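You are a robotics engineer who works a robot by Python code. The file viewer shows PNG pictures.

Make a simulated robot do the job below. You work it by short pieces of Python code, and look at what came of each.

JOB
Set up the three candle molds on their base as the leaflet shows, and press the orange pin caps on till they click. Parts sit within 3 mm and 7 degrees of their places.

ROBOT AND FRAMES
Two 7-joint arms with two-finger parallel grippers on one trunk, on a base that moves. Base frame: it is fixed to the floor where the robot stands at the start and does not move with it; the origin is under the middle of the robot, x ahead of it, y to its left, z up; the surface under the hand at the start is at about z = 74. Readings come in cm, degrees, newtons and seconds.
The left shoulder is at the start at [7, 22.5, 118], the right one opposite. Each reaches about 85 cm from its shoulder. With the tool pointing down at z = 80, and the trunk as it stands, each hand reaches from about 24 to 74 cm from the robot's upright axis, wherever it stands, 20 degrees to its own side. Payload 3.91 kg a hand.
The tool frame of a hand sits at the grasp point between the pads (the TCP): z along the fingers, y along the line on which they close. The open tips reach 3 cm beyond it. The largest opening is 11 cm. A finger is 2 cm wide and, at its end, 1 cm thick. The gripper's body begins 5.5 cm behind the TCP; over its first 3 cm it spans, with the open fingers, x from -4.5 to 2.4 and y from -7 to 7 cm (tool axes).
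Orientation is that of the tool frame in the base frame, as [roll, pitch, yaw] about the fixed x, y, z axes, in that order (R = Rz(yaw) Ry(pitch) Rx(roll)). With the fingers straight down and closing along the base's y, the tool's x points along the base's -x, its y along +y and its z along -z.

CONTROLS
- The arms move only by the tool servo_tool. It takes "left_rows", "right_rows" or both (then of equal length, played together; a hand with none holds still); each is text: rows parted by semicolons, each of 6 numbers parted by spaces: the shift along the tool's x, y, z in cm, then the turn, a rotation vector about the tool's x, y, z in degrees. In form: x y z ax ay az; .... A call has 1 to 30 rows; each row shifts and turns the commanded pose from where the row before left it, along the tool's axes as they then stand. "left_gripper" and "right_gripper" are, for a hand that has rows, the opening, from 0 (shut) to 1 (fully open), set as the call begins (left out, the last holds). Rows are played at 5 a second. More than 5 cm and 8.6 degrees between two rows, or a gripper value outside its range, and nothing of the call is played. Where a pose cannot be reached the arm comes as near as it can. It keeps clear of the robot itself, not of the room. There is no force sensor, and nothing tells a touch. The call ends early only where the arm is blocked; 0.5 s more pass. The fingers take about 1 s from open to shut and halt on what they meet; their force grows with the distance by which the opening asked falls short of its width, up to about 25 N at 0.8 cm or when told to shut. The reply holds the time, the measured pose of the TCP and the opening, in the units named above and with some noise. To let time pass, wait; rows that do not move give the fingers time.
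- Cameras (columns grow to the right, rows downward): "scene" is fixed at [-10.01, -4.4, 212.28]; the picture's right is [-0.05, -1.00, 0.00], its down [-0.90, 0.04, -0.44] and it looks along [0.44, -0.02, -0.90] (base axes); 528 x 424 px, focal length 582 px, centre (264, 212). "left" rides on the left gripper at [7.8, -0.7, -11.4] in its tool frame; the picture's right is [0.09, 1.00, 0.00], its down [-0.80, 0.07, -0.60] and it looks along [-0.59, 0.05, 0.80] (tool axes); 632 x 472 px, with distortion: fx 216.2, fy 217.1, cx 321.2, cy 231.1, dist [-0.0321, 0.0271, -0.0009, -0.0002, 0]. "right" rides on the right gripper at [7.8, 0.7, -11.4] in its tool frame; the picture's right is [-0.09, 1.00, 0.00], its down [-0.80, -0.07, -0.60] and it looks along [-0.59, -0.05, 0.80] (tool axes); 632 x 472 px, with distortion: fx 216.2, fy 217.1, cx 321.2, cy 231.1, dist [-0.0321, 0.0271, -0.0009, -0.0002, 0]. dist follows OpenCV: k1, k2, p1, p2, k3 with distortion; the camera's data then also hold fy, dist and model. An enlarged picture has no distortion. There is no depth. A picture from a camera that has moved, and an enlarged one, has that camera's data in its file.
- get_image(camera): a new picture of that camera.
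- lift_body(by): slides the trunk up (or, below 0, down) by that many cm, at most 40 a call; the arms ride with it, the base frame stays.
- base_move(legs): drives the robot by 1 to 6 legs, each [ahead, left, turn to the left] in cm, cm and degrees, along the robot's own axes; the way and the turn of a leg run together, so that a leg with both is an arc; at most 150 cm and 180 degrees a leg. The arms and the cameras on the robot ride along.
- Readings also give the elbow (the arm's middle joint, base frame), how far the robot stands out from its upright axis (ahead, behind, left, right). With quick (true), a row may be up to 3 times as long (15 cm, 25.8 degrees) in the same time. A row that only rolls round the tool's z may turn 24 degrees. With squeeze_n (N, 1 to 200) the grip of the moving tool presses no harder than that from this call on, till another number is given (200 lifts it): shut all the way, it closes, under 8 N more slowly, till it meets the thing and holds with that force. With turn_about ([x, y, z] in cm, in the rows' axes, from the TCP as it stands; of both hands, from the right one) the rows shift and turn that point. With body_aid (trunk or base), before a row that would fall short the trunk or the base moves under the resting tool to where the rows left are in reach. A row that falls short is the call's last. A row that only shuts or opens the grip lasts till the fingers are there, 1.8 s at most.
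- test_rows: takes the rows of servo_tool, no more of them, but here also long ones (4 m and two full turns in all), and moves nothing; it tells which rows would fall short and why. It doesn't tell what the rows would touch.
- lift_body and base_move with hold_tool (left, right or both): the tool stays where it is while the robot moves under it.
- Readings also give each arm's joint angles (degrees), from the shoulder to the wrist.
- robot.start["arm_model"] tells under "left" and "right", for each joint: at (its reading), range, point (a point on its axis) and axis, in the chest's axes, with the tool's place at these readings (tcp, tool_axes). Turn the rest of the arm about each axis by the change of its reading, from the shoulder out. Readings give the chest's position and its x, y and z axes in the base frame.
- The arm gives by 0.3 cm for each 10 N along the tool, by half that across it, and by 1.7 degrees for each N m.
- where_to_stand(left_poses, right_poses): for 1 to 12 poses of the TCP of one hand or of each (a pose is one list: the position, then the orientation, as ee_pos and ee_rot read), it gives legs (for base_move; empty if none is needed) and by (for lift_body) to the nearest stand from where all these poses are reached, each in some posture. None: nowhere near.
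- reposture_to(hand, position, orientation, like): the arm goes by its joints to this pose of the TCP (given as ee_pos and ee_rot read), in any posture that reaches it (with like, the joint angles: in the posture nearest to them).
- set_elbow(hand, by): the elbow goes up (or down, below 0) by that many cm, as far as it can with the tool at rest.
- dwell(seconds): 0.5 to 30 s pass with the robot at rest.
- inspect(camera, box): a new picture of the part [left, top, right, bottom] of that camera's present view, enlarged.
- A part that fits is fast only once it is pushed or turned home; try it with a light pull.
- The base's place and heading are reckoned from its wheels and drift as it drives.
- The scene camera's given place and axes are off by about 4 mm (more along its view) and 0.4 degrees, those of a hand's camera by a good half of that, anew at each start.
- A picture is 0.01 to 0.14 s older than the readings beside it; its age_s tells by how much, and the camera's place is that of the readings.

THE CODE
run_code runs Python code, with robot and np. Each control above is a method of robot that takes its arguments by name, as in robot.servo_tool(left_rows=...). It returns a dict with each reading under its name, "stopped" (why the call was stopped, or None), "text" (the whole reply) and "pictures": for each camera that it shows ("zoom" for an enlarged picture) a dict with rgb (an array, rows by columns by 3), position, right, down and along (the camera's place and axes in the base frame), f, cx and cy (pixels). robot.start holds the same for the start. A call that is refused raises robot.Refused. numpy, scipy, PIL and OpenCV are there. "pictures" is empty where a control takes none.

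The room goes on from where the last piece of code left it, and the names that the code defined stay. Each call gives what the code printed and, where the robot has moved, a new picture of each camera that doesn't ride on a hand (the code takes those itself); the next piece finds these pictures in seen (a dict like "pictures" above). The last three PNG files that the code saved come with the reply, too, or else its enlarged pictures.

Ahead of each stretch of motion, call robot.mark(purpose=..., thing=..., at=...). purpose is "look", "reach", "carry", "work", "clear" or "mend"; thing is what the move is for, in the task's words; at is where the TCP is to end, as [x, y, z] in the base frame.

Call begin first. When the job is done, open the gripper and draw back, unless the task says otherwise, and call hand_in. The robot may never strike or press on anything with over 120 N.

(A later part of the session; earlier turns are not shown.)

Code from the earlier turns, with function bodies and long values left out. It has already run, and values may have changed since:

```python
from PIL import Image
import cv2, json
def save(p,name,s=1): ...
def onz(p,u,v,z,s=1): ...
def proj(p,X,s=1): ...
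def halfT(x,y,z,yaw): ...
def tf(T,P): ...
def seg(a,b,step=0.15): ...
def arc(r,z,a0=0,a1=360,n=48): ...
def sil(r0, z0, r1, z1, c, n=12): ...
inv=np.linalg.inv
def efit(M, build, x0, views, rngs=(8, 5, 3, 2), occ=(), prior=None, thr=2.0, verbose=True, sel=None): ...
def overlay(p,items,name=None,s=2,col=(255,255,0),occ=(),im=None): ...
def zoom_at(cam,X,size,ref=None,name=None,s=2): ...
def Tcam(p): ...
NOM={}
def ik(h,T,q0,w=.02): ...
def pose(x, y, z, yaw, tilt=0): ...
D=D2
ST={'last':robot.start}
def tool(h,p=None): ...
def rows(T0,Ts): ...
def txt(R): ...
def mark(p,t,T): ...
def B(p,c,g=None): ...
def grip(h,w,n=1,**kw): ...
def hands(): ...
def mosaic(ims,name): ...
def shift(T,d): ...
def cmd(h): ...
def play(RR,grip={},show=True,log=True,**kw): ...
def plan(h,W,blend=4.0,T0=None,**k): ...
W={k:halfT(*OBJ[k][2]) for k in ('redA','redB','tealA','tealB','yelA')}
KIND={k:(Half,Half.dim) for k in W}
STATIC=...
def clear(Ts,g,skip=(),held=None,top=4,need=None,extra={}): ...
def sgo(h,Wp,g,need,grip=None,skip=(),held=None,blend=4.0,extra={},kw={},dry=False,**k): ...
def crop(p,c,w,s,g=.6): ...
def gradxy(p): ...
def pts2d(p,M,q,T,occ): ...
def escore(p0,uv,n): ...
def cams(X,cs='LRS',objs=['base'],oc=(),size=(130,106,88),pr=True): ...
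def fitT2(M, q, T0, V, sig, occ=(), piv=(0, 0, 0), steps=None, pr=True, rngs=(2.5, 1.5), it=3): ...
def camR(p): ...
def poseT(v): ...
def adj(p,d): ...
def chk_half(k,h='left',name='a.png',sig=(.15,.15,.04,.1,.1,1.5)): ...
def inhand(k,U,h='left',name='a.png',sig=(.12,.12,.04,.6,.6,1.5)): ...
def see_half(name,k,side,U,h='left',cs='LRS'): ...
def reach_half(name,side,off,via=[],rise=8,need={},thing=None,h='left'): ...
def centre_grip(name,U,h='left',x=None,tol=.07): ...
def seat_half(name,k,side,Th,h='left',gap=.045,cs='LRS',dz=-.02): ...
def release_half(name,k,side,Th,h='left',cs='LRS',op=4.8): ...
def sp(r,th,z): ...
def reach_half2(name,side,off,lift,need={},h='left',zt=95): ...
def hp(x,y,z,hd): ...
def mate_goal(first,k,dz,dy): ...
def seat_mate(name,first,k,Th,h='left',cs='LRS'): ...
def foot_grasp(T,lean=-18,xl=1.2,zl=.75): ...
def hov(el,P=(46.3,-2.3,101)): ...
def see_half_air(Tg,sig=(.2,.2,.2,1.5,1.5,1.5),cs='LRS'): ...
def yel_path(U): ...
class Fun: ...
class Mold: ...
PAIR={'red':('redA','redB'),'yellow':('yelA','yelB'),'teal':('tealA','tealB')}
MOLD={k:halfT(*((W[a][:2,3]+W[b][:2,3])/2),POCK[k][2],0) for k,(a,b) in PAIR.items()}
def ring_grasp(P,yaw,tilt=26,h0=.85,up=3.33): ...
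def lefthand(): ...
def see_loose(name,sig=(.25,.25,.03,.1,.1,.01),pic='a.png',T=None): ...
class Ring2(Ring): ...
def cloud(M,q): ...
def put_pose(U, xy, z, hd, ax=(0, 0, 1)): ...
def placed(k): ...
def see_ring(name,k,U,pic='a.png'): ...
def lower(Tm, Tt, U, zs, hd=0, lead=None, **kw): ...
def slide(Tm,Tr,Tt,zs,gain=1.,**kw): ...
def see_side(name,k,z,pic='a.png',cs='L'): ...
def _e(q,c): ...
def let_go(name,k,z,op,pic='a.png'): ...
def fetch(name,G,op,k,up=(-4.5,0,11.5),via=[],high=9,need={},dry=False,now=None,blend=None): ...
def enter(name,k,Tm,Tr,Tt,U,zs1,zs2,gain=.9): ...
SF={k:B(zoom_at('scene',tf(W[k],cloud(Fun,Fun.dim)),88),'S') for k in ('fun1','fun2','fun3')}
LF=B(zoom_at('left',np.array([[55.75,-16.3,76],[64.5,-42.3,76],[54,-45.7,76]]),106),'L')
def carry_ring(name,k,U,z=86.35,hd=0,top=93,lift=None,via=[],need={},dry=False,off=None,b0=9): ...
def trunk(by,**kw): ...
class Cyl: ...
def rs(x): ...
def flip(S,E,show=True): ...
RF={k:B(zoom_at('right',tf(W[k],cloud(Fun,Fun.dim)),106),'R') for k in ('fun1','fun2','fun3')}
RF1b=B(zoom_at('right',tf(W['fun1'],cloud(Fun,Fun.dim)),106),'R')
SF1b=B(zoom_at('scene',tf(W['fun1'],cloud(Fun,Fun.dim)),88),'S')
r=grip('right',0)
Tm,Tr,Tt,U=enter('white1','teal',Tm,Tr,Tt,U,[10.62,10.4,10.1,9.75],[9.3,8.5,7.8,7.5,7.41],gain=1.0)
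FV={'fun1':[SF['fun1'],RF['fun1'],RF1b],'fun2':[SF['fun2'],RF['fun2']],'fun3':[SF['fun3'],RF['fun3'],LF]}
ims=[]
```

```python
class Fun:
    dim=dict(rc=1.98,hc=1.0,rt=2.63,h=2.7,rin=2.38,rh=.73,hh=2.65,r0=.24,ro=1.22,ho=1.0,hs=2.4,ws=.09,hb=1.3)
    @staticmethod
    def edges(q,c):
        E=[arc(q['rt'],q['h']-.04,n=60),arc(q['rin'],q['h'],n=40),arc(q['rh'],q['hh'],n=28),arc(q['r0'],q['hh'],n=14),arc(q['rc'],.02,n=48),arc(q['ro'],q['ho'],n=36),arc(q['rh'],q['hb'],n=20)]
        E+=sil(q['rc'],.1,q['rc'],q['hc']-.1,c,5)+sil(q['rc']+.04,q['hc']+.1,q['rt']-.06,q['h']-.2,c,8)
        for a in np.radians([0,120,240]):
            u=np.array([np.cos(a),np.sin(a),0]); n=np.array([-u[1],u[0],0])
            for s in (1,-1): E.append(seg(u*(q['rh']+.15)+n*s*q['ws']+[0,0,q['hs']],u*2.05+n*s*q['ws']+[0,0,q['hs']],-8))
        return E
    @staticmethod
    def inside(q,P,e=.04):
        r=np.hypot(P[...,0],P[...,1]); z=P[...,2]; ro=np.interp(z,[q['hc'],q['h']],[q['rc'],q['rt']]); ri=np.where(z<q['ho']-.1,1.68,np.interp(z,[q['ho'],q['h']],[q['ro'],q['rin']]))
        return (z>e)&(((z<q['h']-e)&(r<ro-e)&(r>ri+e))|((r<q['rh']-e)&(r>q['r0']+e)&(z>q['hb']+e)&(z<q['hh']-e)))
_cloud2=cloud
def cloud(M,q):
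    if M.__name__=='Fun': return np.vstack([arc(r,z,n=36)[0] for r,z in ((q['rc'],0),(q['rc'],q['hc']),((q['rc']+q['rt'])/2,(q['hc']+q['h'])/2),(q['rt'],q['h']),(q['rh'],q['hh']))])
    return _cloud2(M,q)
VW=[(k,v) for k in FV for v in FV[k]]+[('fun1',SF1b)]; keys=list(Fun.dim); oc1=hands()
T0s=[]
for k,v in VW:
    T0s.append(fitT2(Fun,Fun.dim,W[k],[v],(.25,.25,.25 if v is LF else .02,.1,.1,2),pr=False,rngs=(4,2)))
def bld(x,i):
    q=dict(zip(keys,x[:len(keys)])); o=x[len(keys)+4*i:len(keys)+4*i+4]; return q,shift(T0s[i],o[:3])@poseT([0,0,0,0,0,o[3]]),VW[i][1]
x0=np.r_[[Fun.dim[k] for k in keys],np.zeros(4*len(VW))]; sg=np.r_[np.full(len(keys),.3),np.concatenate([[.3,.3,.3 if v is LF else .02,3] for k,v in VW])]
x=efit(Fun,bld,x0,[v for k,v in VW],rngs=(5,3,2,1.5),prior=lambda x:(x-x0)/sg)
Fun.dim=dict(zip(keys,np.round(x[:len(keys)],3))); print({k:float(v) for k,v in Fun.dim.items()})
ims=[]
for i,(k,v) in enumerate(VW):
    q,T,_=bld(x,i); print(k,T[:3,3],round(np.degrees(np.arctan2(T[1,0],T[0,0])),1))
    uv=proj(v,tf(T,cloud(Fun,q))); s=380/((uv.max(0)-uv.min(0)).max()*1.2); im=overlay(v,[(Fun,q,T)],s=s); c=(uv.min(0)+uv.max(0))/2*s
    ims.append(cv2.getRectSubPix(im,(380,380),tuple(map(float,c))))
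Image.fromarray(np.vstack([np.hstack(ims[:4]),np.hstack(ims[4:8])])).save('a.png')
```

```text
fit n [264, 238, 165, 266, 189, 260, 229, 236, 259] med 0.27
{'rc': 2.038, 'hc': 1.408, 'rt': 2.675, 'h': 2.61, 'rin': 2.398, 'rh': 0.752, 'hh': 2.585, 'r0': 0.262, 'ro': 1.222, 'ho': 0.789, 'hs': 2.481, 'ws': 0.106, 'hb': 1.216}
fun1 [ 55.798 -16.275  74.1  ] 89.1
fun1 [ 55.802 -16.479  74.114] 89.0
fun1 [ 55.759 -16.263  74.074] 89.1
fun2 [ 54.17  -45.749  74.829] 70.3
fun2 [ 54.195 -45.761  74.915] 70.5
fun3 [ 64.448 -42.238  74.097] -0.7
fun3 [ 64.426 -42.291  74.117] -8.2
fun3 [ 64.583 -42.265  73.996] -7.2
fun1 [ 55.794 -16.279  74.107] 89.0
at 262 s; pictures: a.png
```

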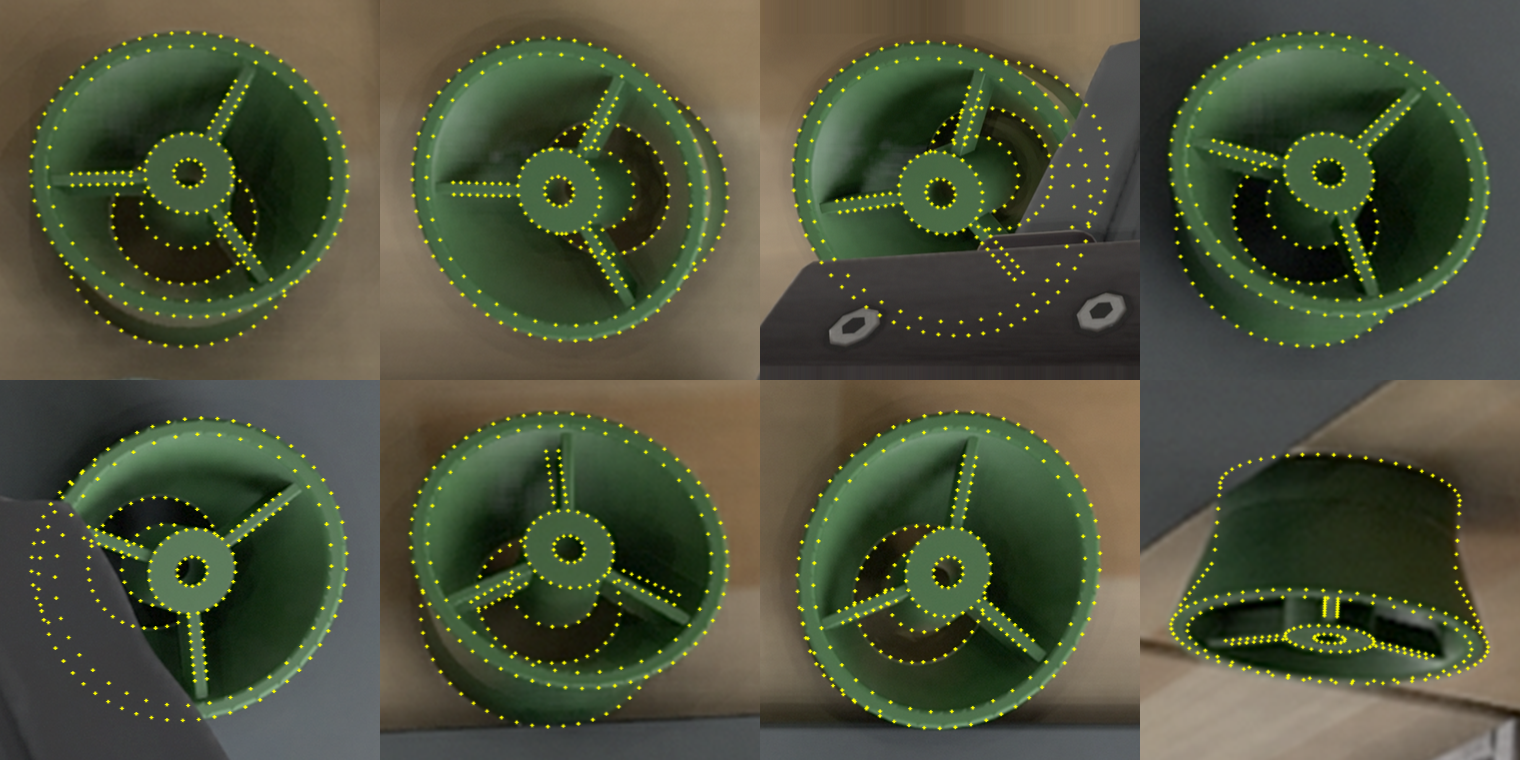

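```python
Fun.dim['hc']=.9; Fun.dim['hh']=Fun.dim['h']=2.6
W['fun1']=halfT(55.78,-16.27,74.13,89.1); W['fun2']=halfT(54.18,-45.75,74.85,70.4); W['fun3']=halfT(64.44,-42.26,74.13,-8)
for k in ('fun1','fun2','fun3'): KIND[k]=(Fun,Fun.dim)
STATIC['bottle']=np.vstack([tf(halfT(74.7,-43.9,74.13,0),arc(4.45,z,n=32)[0]) for z in np.linspace(0,21.5,34)])
def fun_grasp(P,hd,tilt=30.5,gp=(-.05,0,1.9)):
    T=pose(0,0,0,hd,tilt); T[:3,3]=np.array([P[0],P[1],P[2]+2.55])-T[:3,:3]@np.array(gp); return T
qR=np.array(ST['last']['right_joint angles'])
for k,hds,tl in (('fun2',(-80,-60,0,20),30.5),('fun3',(-60,-38,-20,0),30.5),('fun1',(90,100,110),30.5),('fun1',(-20,0,20,30),0)):
    for hd in hds:
        G=fun_grasp(W[k][:3,3],hd,tl); q,e=ik('right',G,qR); q2,e2=ik('right',shift(G,[0,0,14]),qR); print(k,hd,np.round(q),round(e,2),np.round(q2),round(e2,2),end=' '); clear([G],6.5,skip=[k],top=3)
for k in MOLD:
    for hd,tl in ((-20,30.5),(0,30.5),(20,30.5),(41,30.5),(-59,0),(-39,0)):
        G=fun_grasp(MOLD[k][:3,3]+[0,0,9.7],hd,tl); q,e=ik('right',G,qR); q2,e2=ik('right',shift(G,[0,0,7]),qR); print(k,hd,tl,np.round(q),round(e,2),np.round(q2),round(e2,2))
```

```text
fun2 -80 [  88.   45. -119.   72.  -71.  -21.   20.] 0.0 [ 115.   46. -133.   83.  -80.   -8.   24.] 0.0 clear [('cap3', (2.75, 0, 1)), ('fun3', (3.18, 0, 3)), ('bottle', (9.48, 0, 4))] of 1
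fun2 -60 [  90.   55. -120.   83.  -60.  -27.   -1.] 0.0 [ 113.   58. -125.   93.  -76.  -19.    3.] 0.0 clear [('fun3', (3.7, 0, 2)), ('cap3', (4.18, 0, 1)), ('bottle', (11.11, 0, 4))] of 1
fun2 0 [  92.   75. -124.   91.  -28.   -8.  -77.] 0.0 [ 108.   84. -114.   99.  -54.   -7.  -76.] 0.0 clear [('cap3', (4.65, 0, 3)), ('fun3', (6.13, 0, 2)), ('bottle', (12.78, 0, 6))] of 1
fun2 20 [  92.   75. -125.   85.  -27.    8.  -97.] 0.0 [ 108.   84. -114.   93.  -54.    7.  -99.] 0.0 clear [('cap3', (3.3, 0, 3)), ('fun3', (7.18, 0, 0)), ('bottle', (12.4, 0, 6))] of 1
fun3 -60 [  84.   33. -116.   52.  -59.  -17.   -7.] 0.0 [ 103.   38. -120.   65.  -72.  -12.   -3.] 0.0 clear [('bottle', (1.94, 0, 2)), ('fun2', (2.82, 0, 1)), ('leaflet', (3.11, 0, 4))] of 1
fun3 -38 [  87.   43. -121.   66.  -46.  -17.  -27.] 0.0 [ 104.   49. -118.   76.  -62.  -15.  -26.] 0.0 clear [('bottle', (1.83, 0, 6)), ('fun2', (2.85, 0, 1)), ('leaflet', (4.97, 0, 4))] of 1
fun3 -20 [  89.   49. -124.   71.  -35.  -11.  -46.] 0.0 [ 106.   56. -119.   81.  -54.  -10.  -46.] 0.0 clear [('bottle', (2.45, 0, 6)), ('fun2', (3.35, 0, 4)), ('leaflet', (7.22, 0, 4))] of 1
fun3 0 [  89.   53. -126.   70.  -27.   -0.  -67.] 0.0 [ 107.   61. -120.   80.  -47.    0.  -69.] 0.0 clear [('bottle', (2.52, 0, 6)), ('fun2', (3.35, 0, 4)), ('leaflet', (8.52, 0, 4))] of 1
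fun1 90 [  94.   36. -133.   76.  -27.   33. -127.] 0.0 [ 111.   42. -128.   86.  -42.   37. -126.] 0.0 clear [('base', (0.28, 0, 2)), ('blue3', (1.91, 0, 3)), ('white1', (1.99, 0, 4))] of 1
fun1 100 [  94.   31. -136.   70.  -26.   41. -134.] 0.0 [ 112.   37. -133.   81.  -40.   46. -134.] 0.0 clear [('base', (0.2, 0, 2)), ('leaflet', (2.03, 0, 4)), ('blue3', (2.32, 0, 3))] of 1
fun1 110 [  95.   26. -141.   65.  -25.   49. -141.] 0.0 [ 113.   31. -139.   77.  -38.   54. -141.] 0.0 clear [('base', (0.21, 0, 2)), ('leaflet', (1.19, 0, 4)), ('tealA', (2.51, 0, 2))] of 1
fun1 -20 [  89.   23. -116.   70.  -65.    8.  -21.] 0.0 [ 108.   25. -118.   80.  -73.   20.  -17.] 0.0 clear [('base', (2.35, 0, 0)), ('white1', (2.73, 0, 4)), ('leaflet', (3.42, 0, 6))] of 1
fun1 0 [  91.   22. -119.   71.  -63.   10.  -40.] 0.0 [ 109.   25. -120.   80.  -72.   21.  -36.] 0.0 clear [('white1', (2.61, 0, 4)), ('tealB', (3.36, 0, 4)), ('tealA', (3.37, 0, 4))] of 1
fun1 20 [  92.   22. -122.   71.  -61.   12.  -58.] 0.0 [ 110.   25. -121.   81.  -70.   21.  -55.] 0.0 clear [('white1', (1.34, 0, 4)), ('tealB', (2.21, 0, 4)), ('base', (2.25, 0, 2))] of 1
fun1 30 [  93.   21. -123.   72.  -60.   12.  -67.] 0.0 [ 111.   24. -122.   81.  -70.   22.  -65.] 0.0 clear [('white1', (0.37, 0, 4)), ('tealB', (1.2, 0, 4)), ('tealA', (1.37, 0, 4))] of 1
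red -20 30.5 [ 107.  -13. -116.   93.  -77.   -9.   35.] 0.0 [ 120.  -11. -113.   97.  -77.    1.   35.] 0.0
red 0 30.5 [ 104.   -2. -112.  102.  -72.  -21.   14.] 0.0 [ 116.   -1. -109.  105.  -73.  -10.   15.] 0.0
red 20 30.5 [ 100.   10. -110.  108.  -62.  -25.  -14.] 0.0 [ 110.   11. -106.  111.  -66.  -16.  -10.] 0.0
red 41 30.5 [ 101.   19. -112.  111.  -48.  -20.  -43.] 0.0 [ 108.   20. -106.  114.  -55.  -12.  -39.] 0.0
red -59 0 [ 100.   -0. -107.   80.  -74.   13.   50.] 0.0 [ 111.    0. -107.   83.  -75.   23.   52.] 0.0
red -39 0 [ 101.   -0. -108.   81.  -73.   14.   30.] 0.0 [ 111.   -0. -108.   83.  -75.   23.   32.] 0.0
yellow -20 30.5 [ 110.    5. -119.  110.  -75.  -16.   34.] 0.0 [ 121.    7. -116.  114.  -75.   -5.   33.] 0.0
yellow 0 30.5 [ 105.   18. -115.  117.  -69.  -27.    7.] 0.0 [ 117.   19. -112.  120.  -71.  -15.   10.] 0.0
yellow 20 30.5 [ 102.   30. -114.  121.  -57.  -28.  -25.] 0.0 [ 112.   31. -109.  124.  -64.  -18.  -19.] 0.0
yellow 41 30.5 [ 102.   39. -116.  121.  -45.  -19.  -56.] 0.0 [ 110.   41. -110.  124.  -53.  -11.  -50.] 0.0
yellow -59 0 [ 102.   18. -110.   95.  -73.   10.   46.] 0.0 [ 113.   18. -110.   98.  -75.   20.   48.] 0.0
yellow -39 0 [ 103.   17. -111.   96.  -72.   11.   27.] 0.0 [ 114.   17. -111.   98.  -74.   21.   28.] 0.0
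teal -20 30.5 [ 110.   26. -122.  121.  -73.  -25.   23.] 0.0 [ 123.   27. -120.  126.  -74.  -12.   24.] 0.0
teal 0 30.5 [ 104.   42. -117.  126.  -65.  -31.  -10.] 0.0 [ 117.   42. -115.  130.  -70.  -19.   -5.] 0.0
teal 20 30.5 [ 103.   54. -118.  128.  -51.  -27.  -45.] 0.0 [ 113.   55. -112.  131.  -61.  -17.  -37.] 0.0
teal 41 30.5 [ 103.   61. -118.  125.  -43.  -14.  -74.] 0.0 [ 112.   63. -112.  128.  -54.   -6.  -67.] 0.0
teal -59 0 [ 105.   34. -114.  104.  -72.    9.   37.] 0.0 [ 117.   34. -115.  106.  -75.   19.   39.] 0.0
teal -39 0 [ 106.   34. -115.  104.  -72.    9.   18.] 0.0 [ 118.   34. -116.  106.  -74.   19.   19.] 0.0
at 262 s; pictures: none, as the robot has not moved
```

```python
ST['thing']='green funnel'
G=fun_grasp(W['fun2'][:3,3],-68)
fetch('fun2',G,6.7,'teal',up=(0,0,9),via=[pose(50,-32,93.5,-35,28)],high=7,blend=[3.5,6,4])
T,Tt,U=see_loose('fun2',sig=(.2,.2,.04,.1,.1,2)); W['fun2']=T; print('tool vs goal',Tt[:3,3]-fun_grasp(T[:3,3],-68)[:3,3],'rim centre in tool',tf(U,[0,0,2.55]),'yaw',np.degrees(np.arctan2(T[1,0],T[0,0])))
```

```text
clear [('fun2', (0.68, 125, 2)), ('white1', (0.88, 0, 0)), ('tealA', (1.7, 111, 0)), ('tealB', (1.74, 0, 2))] of 126
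t 266.1 n 16 right [ 53.878 -44.917  79.041] yaw -67.88 zaxis [ 0.19  -0.471 -0.861] | err [ 0.028 -0.018 -0.019] [-0.083  0.042  0.101] grip 6.67 q [90.4, 50.3, -122.1, 79.5, -63.5, -24.4, 9.6]
fun2 at [ 54.135 -45.738  74.877] moved [-0.045  0.012  0.027] in tool [-1.379  0.066  4.021] axis [ 0.508  0.    -0.861]
tool vs goal [ 0.089 -0.033 -0.049] rim centre in tool [[-0.083  0.067  1.825]] yaw 70.55970796931763
at 266 s; pictures: scene, a.png
```

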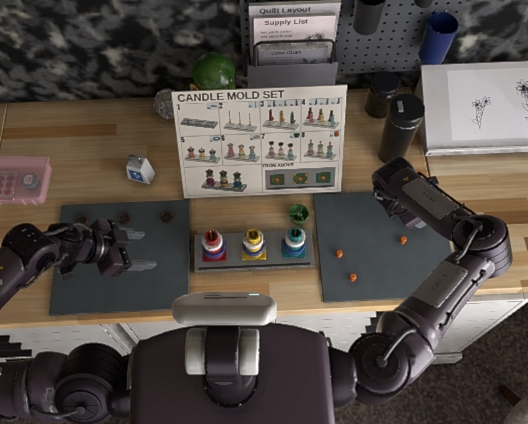

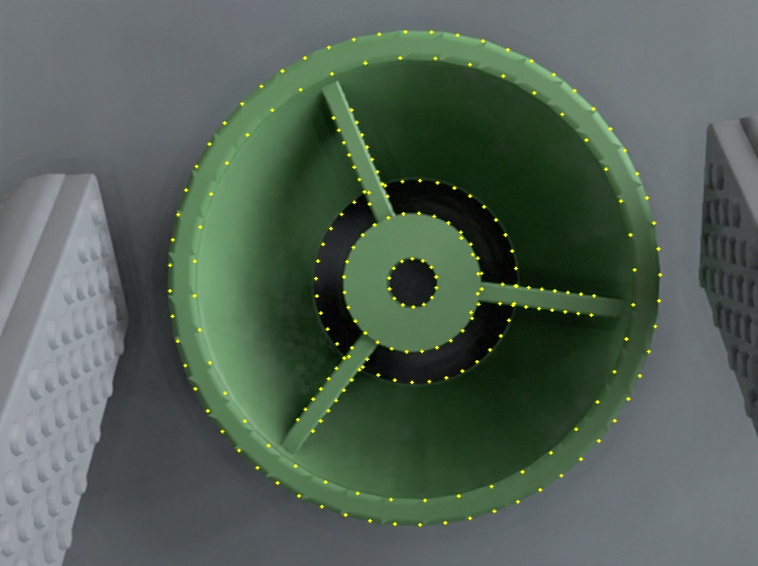

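```python
r=grip('right',0); assert 5.0<r['right_grip_width']<5.5
T,Tt,U=see_loose('fun2',sig=(.15,.15,.06,1,1,1),pic=None)
def fun_heading(U,near):
    T=put_pose(U,(0,0),0,near)@U; y=np.degrees(np.arctan2(T[1,0],T[0,0])); return near+((30-y+60)%120-60)
hd=fun_heading(U,10); print('heading',hd)
def see_fun(name,k,U,pic='a.png'):
    M,q=KIND[name]; oc=hands(); Tg=tool('right')@U; pl=placed(k); mo=[(Mold,Mold.dim,MOLD[j]) for j in MOLD]
    v=B(zoom_at('right',tf(Tg,cloud(M,q)),106),'R'); Tt=Tcam(v)@inv(NOM['right']@poseT(D['R']))
    Tr=fitT2(M,q,Tt@U,[v],(.05,.05,.04,.7,.7,.5),oc,piv=(0,0,2.55),pr=False); U2=inv(Tt)@Tr
    print('in tool rim',tf(U2,[0,0,2.55])[0],'axis',U2[:3,2],'| world',Tr[:3,3]-MOLD[k][:3,3],Tr[:3,2],'yaw',round(np.degrees(np.arctan2(Tr[1,0],Tr[0,0])),1))
    vl=B(zoom_at('left',tf(Tg,cloud(M,q)),106),'L')
    if pic: mosaic([crop(v,tf(Tr,[0,0,2.6]),240,2.6,.5),overlay(vl,[(M,q,Tr)],s=1,occ=oc)],pic)
    ST['v']=v; ST['vl']=vl; return Tr,Tt,U2
carry_ring('fun2','red',U,z=87.75,hd=hd,top=93,lift=[-1,1,18],b0=8,need={'pin_red':.3})
Tr,Tt,U=see_fun('fun2','red',U); overlay(ST['v'],[(Fun,Fun.dim,Tr)],'b.png',s=1.3);
```

```text
t 267.2 n 1 right [ 53.855 -44.917  78.94 ] yaw -68.00 zaxis [ 0.194 -0.474 -0.859] | err [ 0.005 -0.018 -0.12 ] [-0.205 -0.267 -0.027] grip 5.15 q [90.4, 50.4, -122.1, 79.8, -63.4, -24.8, 9.8]
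fun2 at [ 54.21  -45.749  74.832] moved [ 0.075 -0.011 -0.045] in tool [-1.326 -0.005  3.992] axis [ 0.509  0.005 -0.86 ]
heading 11.817498436597646
clear [('pin_red', (1.86, 160, 'held')), ('redA', (1.91, 161, 'held')), ('redB', (1.96, 161, 'held')), ('white2', (3.89, 161, 'held'))] of 182
t 272.3 n 21 right [45.285  5.826 91.925] yaw 11.28 zaxis [ 0.501  0.092 -0.861] | err [0.02  0.091 0.059] [-0.251 -0.009 -0.338] grip 5.15 q [112.5, 1.6, -115.4, 108.5, -62.5, -16.7, 4.2]
in tool rim [-0.037  0.007  1.797] axis [ 0.508  0.007 -0.862] | world [-0.124  0.169 12.465] [-0.002  0.002  1.   ] yaw 149.6
at 272 s; pictures: scene, a.png, b.png
```

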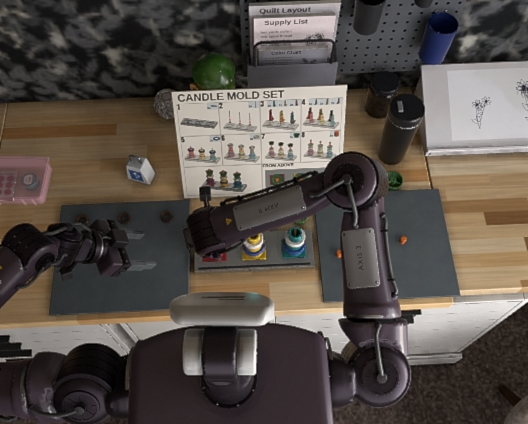

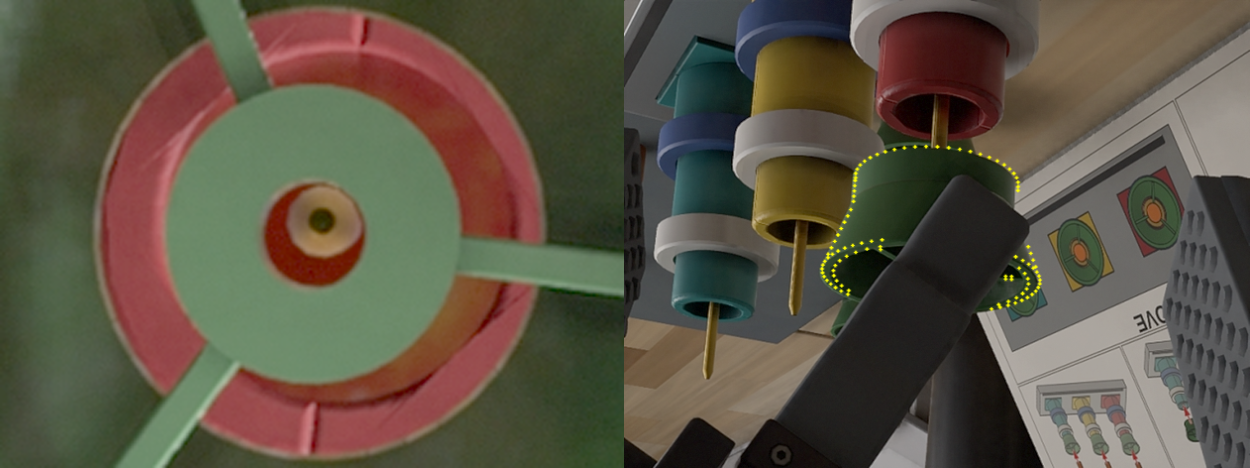

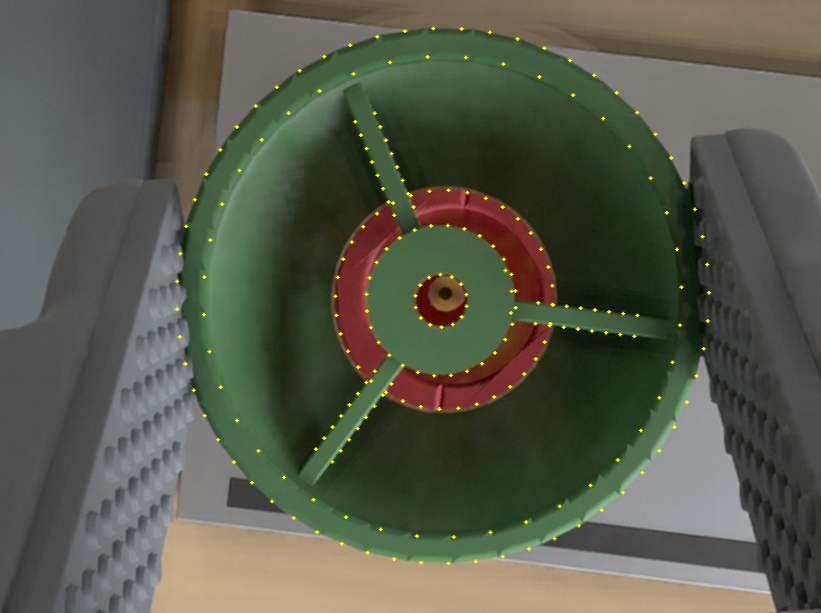

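```python
def uncrop(p,c,w,s,uv):
    q=proj(p,c)[0]; H,Wd=p['rgb'].shape[:2]; l=int(np.clip(q[0]-w/2,0,Wd-w)); t=int(np.clip(q[1]-w*.375,0,H-w*.75)); return l+uv[0]/s,t+uv[1]/s
def fun_off(k,Tr,tip_px=None):
    v=ST['v']; out={}
    if tip_px is not None:
        P=onz(v,*uncrop(v,tf(Tr,[0,0,2.6]),240,2.6,tip_px),88.45); out['pin']=P[:2]-tf(Tr,[0,0,1.2])[0,:2]
    T0=MOLD[k].copy(); T0[:2,3]=Tr[:2,3]
    Tm=fitT2(Mold,Mold.dim,T0,[v],(.12,.12,.03,.05,.05,.01),hands()+[(Fun,Fun.dim,Tr)],piv=(0,0,10),pr=False)
    out['mold']=tf(Tm,[0,0,10.47])[0,:2]-Tr[:2,3]; print(out,'z',Tr[2,3]); return out
def drop(Tt,Tr,dxy,zs,**kw):
    return play({'right':rows(Tt,[shift(Tt,[dxy[0],dxy[1],z-Tr[2,3]]) for z in zs])},log=False,**kw)
o=fun_off('red',Tr,(321,220))
mark('carry','green funnel',shift(Tt,[0,0,85-Tr[2,3]]))
drop(Tt,Tr,o['pin'],[87.55,87.3,87.0,86.6,86.2,86.0])
Tr,Tt,U=see_fun('fun2','red',U); o=fun_off('red',Tr)
```

```text
{'pin': array([ 0.083, -0.002]), 'mold': array([ 0.028, -0.098])} z 87.80941716514214
t 274.0 n 6 right [45.448  5.699 90.066] yaw 11.24 zaxis [ 0.5    0.093 -0.861] | err [ 0.1   -0.042  0.01 ] [-0.158  0.021 -0.378] grip 5.15 q [110.5, 0.9, -117.2, 107.3, -61.1, -18.6, 3.5]
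in tool rim [-0.038  0.009  1.792] axis [ 0.506  0.007 -0.863] | world [ 0.04   0.045 10.61 ] [-0.003  0.     1.   ] yaw 149.6
{'mold': array([-0.098, -0.005])} z 85.95411577845861
at 274 s; pictures: scene, a.png
```

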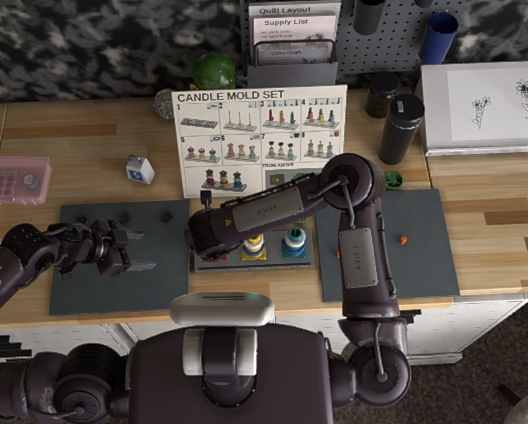

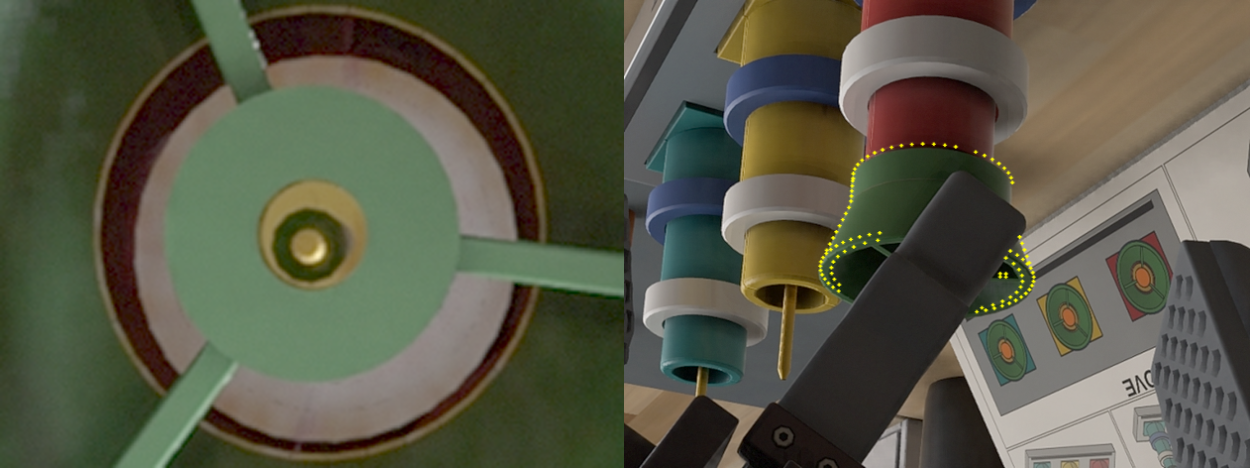

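```python
drop(Tt,Tr,o['mold'],[85.85,85.65,85.35,85.1,85.0])
Tr,Tt,U=see_fun('fun2','red',U); o=fun_off('red',Tr)
def side_fun(name,k,pic='b.png',cs='L'):
    M,q=KIND[name]; oc=hands(); Tg=halfT(*MOLD[k][:2,3],85.0,30); mo=[(Mold,Mold.dim,MOLD[j]) for j in MOLD]; dn=[(*KIND[j],W[j]) for j in ST['done'] if j!=name]
    V=cams(tf(Tg,cloud(M,q)),cs,oc=oc+mo+[(M,q,Tg)],size=(106,106,88),pr=False)
    T=fitT2(M,q,Tg,V,(.05,.05,.15,1.,1.,2),oc+mo+dn,pr=False,piv=(0,0,1)); print(name,'from the side',T[:3,3]-Tg[:3,3],'axis',T[:3,2],'yaw',round(np.degrees(np.arctan2(T[1,0],T[0,0])),1))
    if pic: mosaic([overlay(v,[(M,q,T)],s=1,occ=oc+mo+dn) for v in V]+[crop(V[0],Tg[:3,3]+[0,0,1],300,2.1)],pic)
    return T
T=side_fun('fun2','red')
```

```text
t 275.2 n 5 right [45.336  5.773 89.227] yaw 11.35 zaxis [ 0.5    0.095 -0.861] | err [0.085 0.034 0.124] [-0.091  0.027 -0.268] grip 5.15 q [109.2, 0.2, -118.0, 106.8, -60.5, -19.9, 3.6]
in tool rim [-0.039  0.011  1.793] axis [ 0.506  0.012 -0.863] | world [-0.075  0.139  9.77 ] [-0.002 -0.006  1.   ] yaw 149.7
{'mold': array([ 0.039, -0.147])} z 85.11393031309541
fun2 from the side [-0.012  0.077  0.054] axis [-0.009  0.016  1.   ] yaw 28.5
at 275 s; pictures: scene, a.png, b.png
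```

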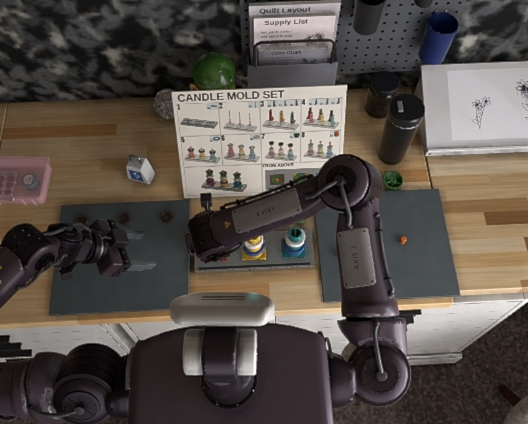

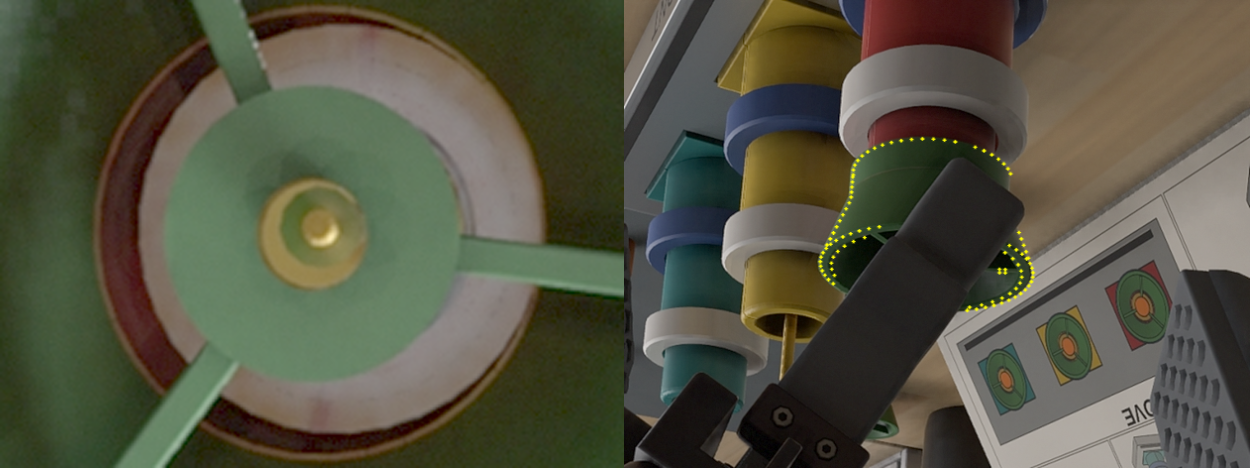

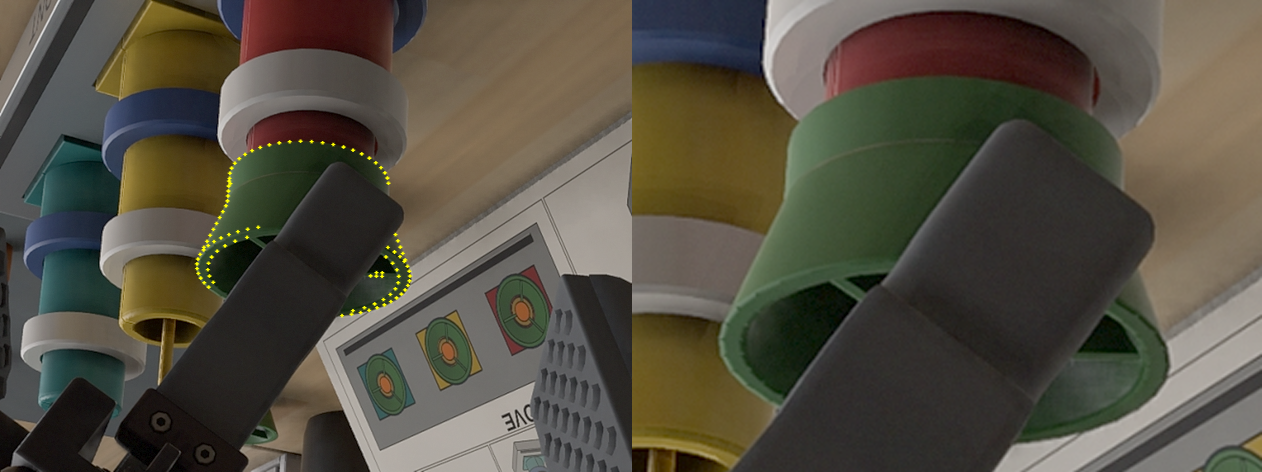

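```python
drop(Tt,Tr,o['mold']*.8,[Tr[2,3]-.05])
Tr,Tt,U=see_fun('fun2','red',U,None); o=fun_off('red',Tr)
def let_go_fun(name,k,Tr,op=6.7):
    mark('clear','green funnel',tool('right')); grip('right',op)
    Tr,Tt,_=see_fun(name,k,inv(tool('right'))@Tr); o=fun_off(k,Tr); T=side_fun(name,k)
    W[name]=halfT(*MOLD[k][:2,3],85.0,30); ST['done'].append(name); return Tr
Tr=let_go_fun('fun2','red',Tr)
```

```text
t 275.9 n 1 right [45.268  5.73  89.156] yaw 11.41 zaxis [ 0.501  0.095 -0.86 ] | err [-0.013  0.109  0.104] [-0.099 -0.027 -0.205] grip 5.15 q [109.3, 0.6, -118.1, 107.0, -60.3, -19.9, 3.4]
in tool rim [-0.042  0.011  1.799] axis [ 0.508  0.013 -0.861] | world [-0.146  0.097  9.693] [-0.    -0.006  1.   ] yaw 149.7
{'mold': array([ 0.054, -0.119])} z 85.0367589732725
t 276.6 n 1 right [45.227  5.646 89.027] yaw 11.49 zaxis [ 0.499  0.096 -0.861] | err [-0.055  0.024 -0.025] [-0.111  0.059 -0.124] grip 6.66 q [109.2, 0.7, -118.1, 107.1, -60.2, -19.9, 3.4]
in tool rim [ 0.029 -0.051  1.723] axis [ 0.506  0.012 -0.863] | world [-0.177  0.078  9.664] [-0.002 -0.006  1.   ] yaw 149.9
{'mold': array([ 0.035, -0.014])} z 85.0080510179489
fun2 from the side [-0.061  0.037  0.097] axis [-0.005  0.008  1.   ] yaw 29.2
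at 277 s; pictures: scene, a.png, b.png
```

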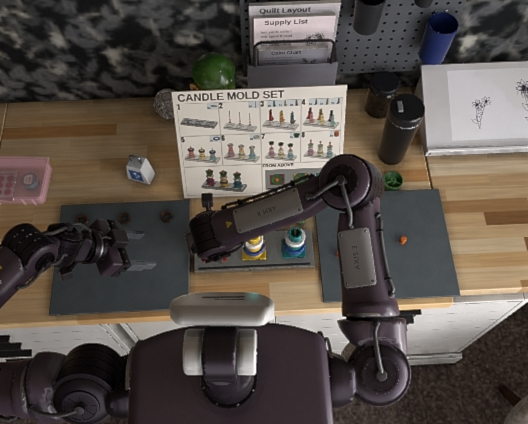

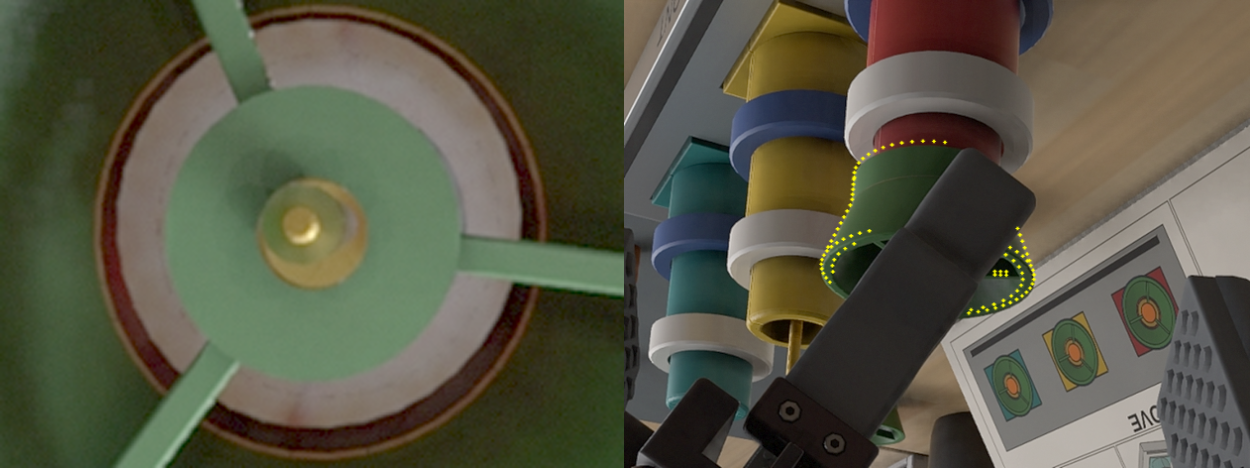

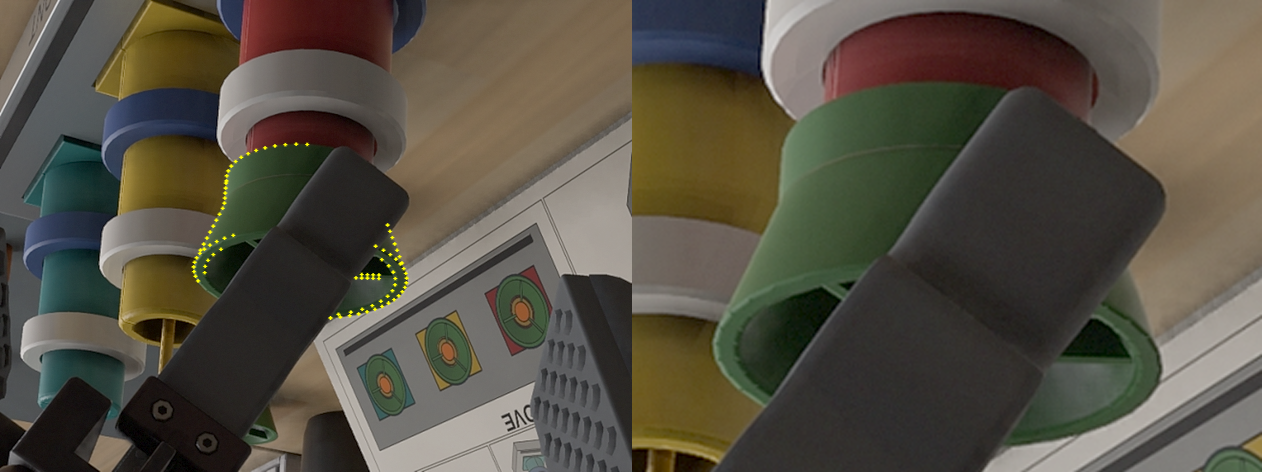

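```python
G=fun_grasp(W['fun3'][:3,3],-20)
def fetch2(name,G,op,k,Wp,blend,need={},dry=False):
    kk=dict(blend=blend,v=4.4,acc=1.1,v0=(1.6,1),v1=(1.1,1.5)); Wp=Wp+[G]
    nd={'*':1.8,name:.45,'pin_'+k:.8,PAIR[k][0]:.9,PAIR[k][1]:.9,ST['done'][-1]:.3}; nd.update(need)
    tx=robot.test_rows(right_rows=txt(plan('right',Wp,**kk)[:30]))['text']; assert 'every row' in tx,tx
    if not dry: mark('reach',ST['thing'],G)
    sgo('right',Wp,op,nd,grip=op,extra=lefthand(),dry=dry,**kk)
fetch2('fun3',G,6.7,'red',[shift(cmd('right'),[0,0,6.5]),pose(52,-20,96,-5,30.5),shift(G,[-2.5,1,8])],[3,8,4])
T,Tt,U=see_loose('fun3',sig=(.2,.2,.04,.1,.1,2)); W['fun3']=T; print('tool vs goal',Tt[:3,3]-fun_grasp(T[:3,3],-20)[:3,3],'rim centre in tool',tf(U,[0,0,2.55]),'yaw',np.degrees(np.arctan2(T[1,0],T[0,0])))
```

```text
clear [('fun2', (0.67, 145, 0)), ('fun3', (0.67, 142, 0)), ('redA', (1.91, 0, 2)), ('redB', (1.99, 0, 0))] of 163
t 281.5 n 19 right [ 63.515 -41.954  78.374] yaw -20.13 zaxis [ 0.478 -0.172 -0.861] | err [-0.046 -0.004  0.027] [ 0.156 -0.081 -0.107] grip 6.66 q [89.0, 50.3, -122.9, 71.6, -35.6, -12.1, -46.0]
fun3 at [ 64.437 -42.274  74.03 ] moved [-0.003 -0.014 -0.1  ] in tool [-1.366 -0.003  4.238] axis [ 0.507 -0.002 -0.862]
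tool vs goal [-0.057  0.005  0.132] rim centre in tool [[-0.072 -0.009  2.041]] yaw -8.120390060957073
at 282 s; pictures: scene, a.png
```

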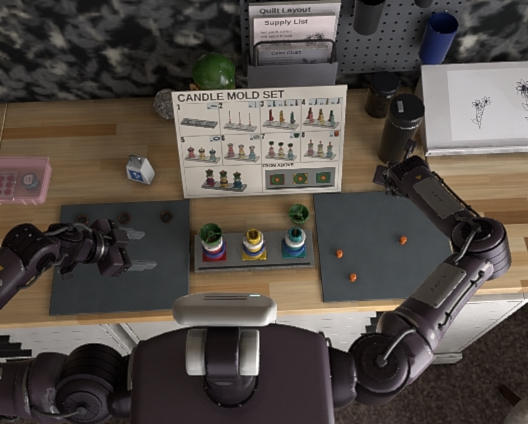

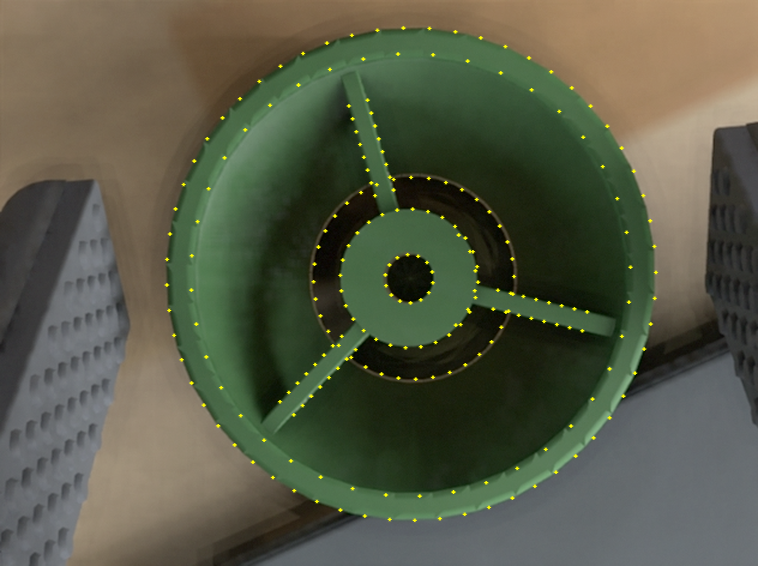

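```python
r=grip('right',0); assert 5.0<r['right_grip_width']<5.5
T,Tt,U=see_loose('fun3',sig=(.15,.15,.06,1,1,1),pic=None)
hd=fun_heading(U,15); print('heading',hd); OFF=np.array([-.12,.06])
carry_ring('fun3','yellow',U,z=87.75,hd=hd,top=93,lift=[-5,2,18],b0=8,need={'pin_yellow':.3,'yelA':1.5,'yelB':1.5})
Tr,Tt,U=see_fun('fun3','yellow',U)
```

```text
t 282.8 n 1 right [ 63.492 -41.992  78.332] yaw -20.12 zaxis [ 0.48  -0.173 -0.86 ] | err [-0.068 -0.042 -0.015] [ 0.123 -0.195 -0.098] grip 5.13 q [88.9, 50.5, -122.8, 71.7, -35.4, -12.2, -46.1]
fun3 at [ 64.45  -42.337  73.991] moved [ 0.012 -0.063 -0.038] in tool [-1.338  0.009  4.254] axis [ 0.507  0.001 -0.862]
heading 17.951244787125205
clear [('yelA', (1.93, 132, 'held')), ('yelB', (1.93, 132, 'held')), ('pin_yellow', (1.94, 131, 'held')), ('bottle', (2.67, 0, 6))] of 150
t 287.4 n 18 right [45.197 -4.335 92.165] yaw 17.78 zaxis [ 0.482  0.156 -0.862] | err [-0.046  0.089  0.059] [ 0.131  0.055 -0.109] grip 5.13 q [105.1, 29.8, -110.9, 122.7, -62.5, -25.3, -18.4]
in tool rim [-0.055  0.01   2.065] axis [ 0.496 -0.011 -0.868] | world [-0.138  0.148 12.462] [-0.014  0.005  1.   ] yaw 29.9
at 287 s; pictures: scene, a.png
```

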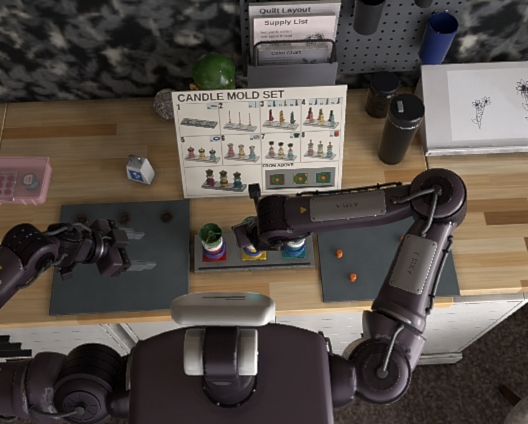

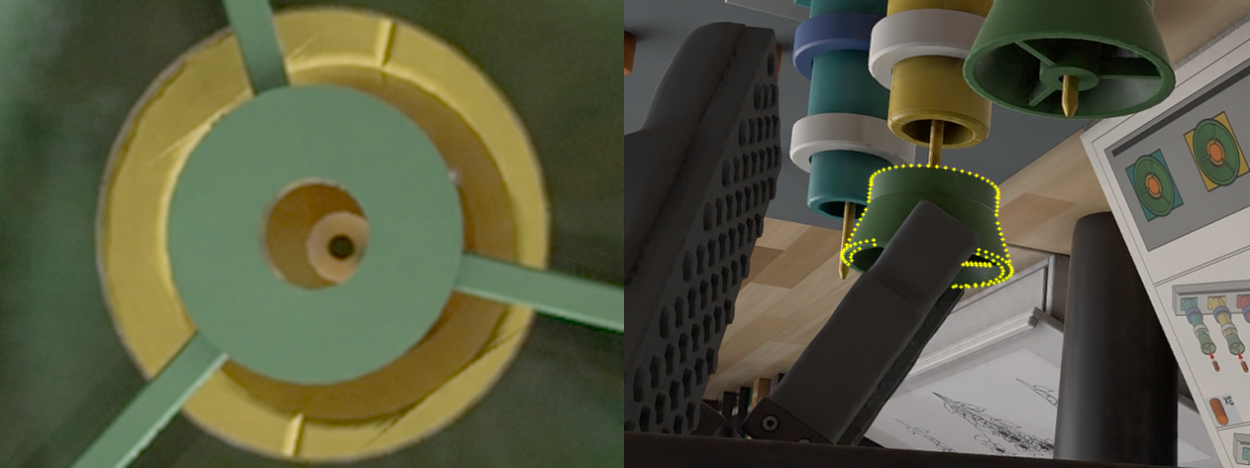

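```python
o=fun_off('yellow',Tr,(341,247))
mark('carry','green funnel',shift(Tt,[0,0,85-Tr[2,3]]))
drop(Tt,Tr,o['pin']*.75+o['mold']*.25,[87.55,87.3,87.0,86.6,86.2,86.0])
Tr,Tt,U=see_fun('fun3','yellow',U); o=fun_off('yellow',Tr)
```

```text
{'pin': array([-0.052, -0.101]), 'mold': array([-0.09 , -0.041])} z 87.80616501864861
t 288.9 n 6 right [45.259 -4.407 90.413] yaw 17.71 zaxis [ 0.484  0.156 -0.861] | err [0.076 0.106 0.113] [ 0.198 -0.076 -0.185] grip 5.13 q [102.9, 29.6, -112.5, 121.7, -60.4, -27.7, -20.1]
in tool rim [-0.055  0.011  2.062] axis [ 0.504  0.001 -0.864] | world [-0.096  0.099 10.715] [-0.005 -0.004  1.   ] yaw 29.8
{'mold': array([-0.064,  0.062])} z 86.05880965539949
at 289 s; pictures: scene, a.png
```

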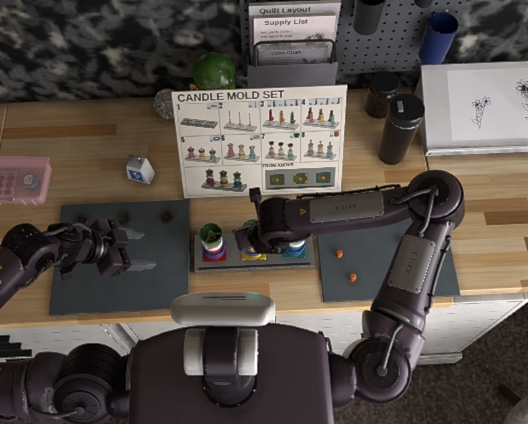

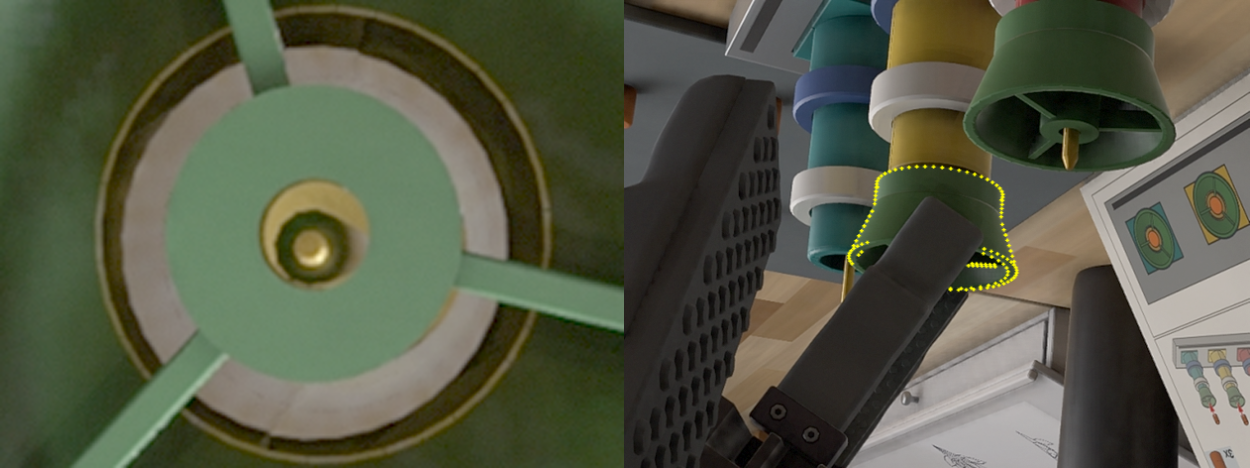

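```python
U0=U.copy(); drop(Tt,Tr,o['mold']*.7,[85.88,85.68,85.4,85.15,85.05])
Tr,Tt,U=see_fun('fun3','yellow',U); o=fun_off('yellow',Tr)
assert Tr[2,3]<85.25 and np.linalg.norm(U[:3,3]-U0[:3,3])<.1
Tr=let_go_fun('fun3','yellow',Tr)
```

```text
t 290.3 n 5 right [45.266 -4.38  89.432] yaw 17.64 zaxis [ 0.485  0.156 -0.861] | err [0.128 0.093 0.141] [ 0.221 -0.102 -0.253] grip 5.13 q [101.6, 29.4, -113.3, 121.1, -59.4, -29.1, -20.8]
in tool rim [-0.056  0.013  2.064] axis [ 0.504  0.003 -0.864] | world [-0.088  0.13   9.734] [-0.004 -0.006  1.   ] yaw 29.8
{'mold': array([-0.05 ,  0.041])} z 85.0774713873971
t 291.1 n 1 right [45.289 -4.445 89.382] yaw 17.65 zaxis [ 0.484  0.154 -0.861] | err [0.151 0.029 0.091] [ 0.078 -0.072 -0.245] grip 6.66 q [101.6, 29.3, -113.4, 121.0, -59.4, -29.2, -20.8]
in tool rim [-0.006 -0.003  2.009] axis [ 0.504  0.006 -0.863] | world [-0.063  0.082  9.755] [-0.002 -0.007  1.   ] yaw 29.8
{'mold': array([-0.04 ,  0.038])} z 85.09858870705692
fun3 from the side [-0.025 -0.029  0.054] axis [-0.008  0.018  1.   ] yaw 29.7
at 291 s; pictures: scene, a.png, b.png
```

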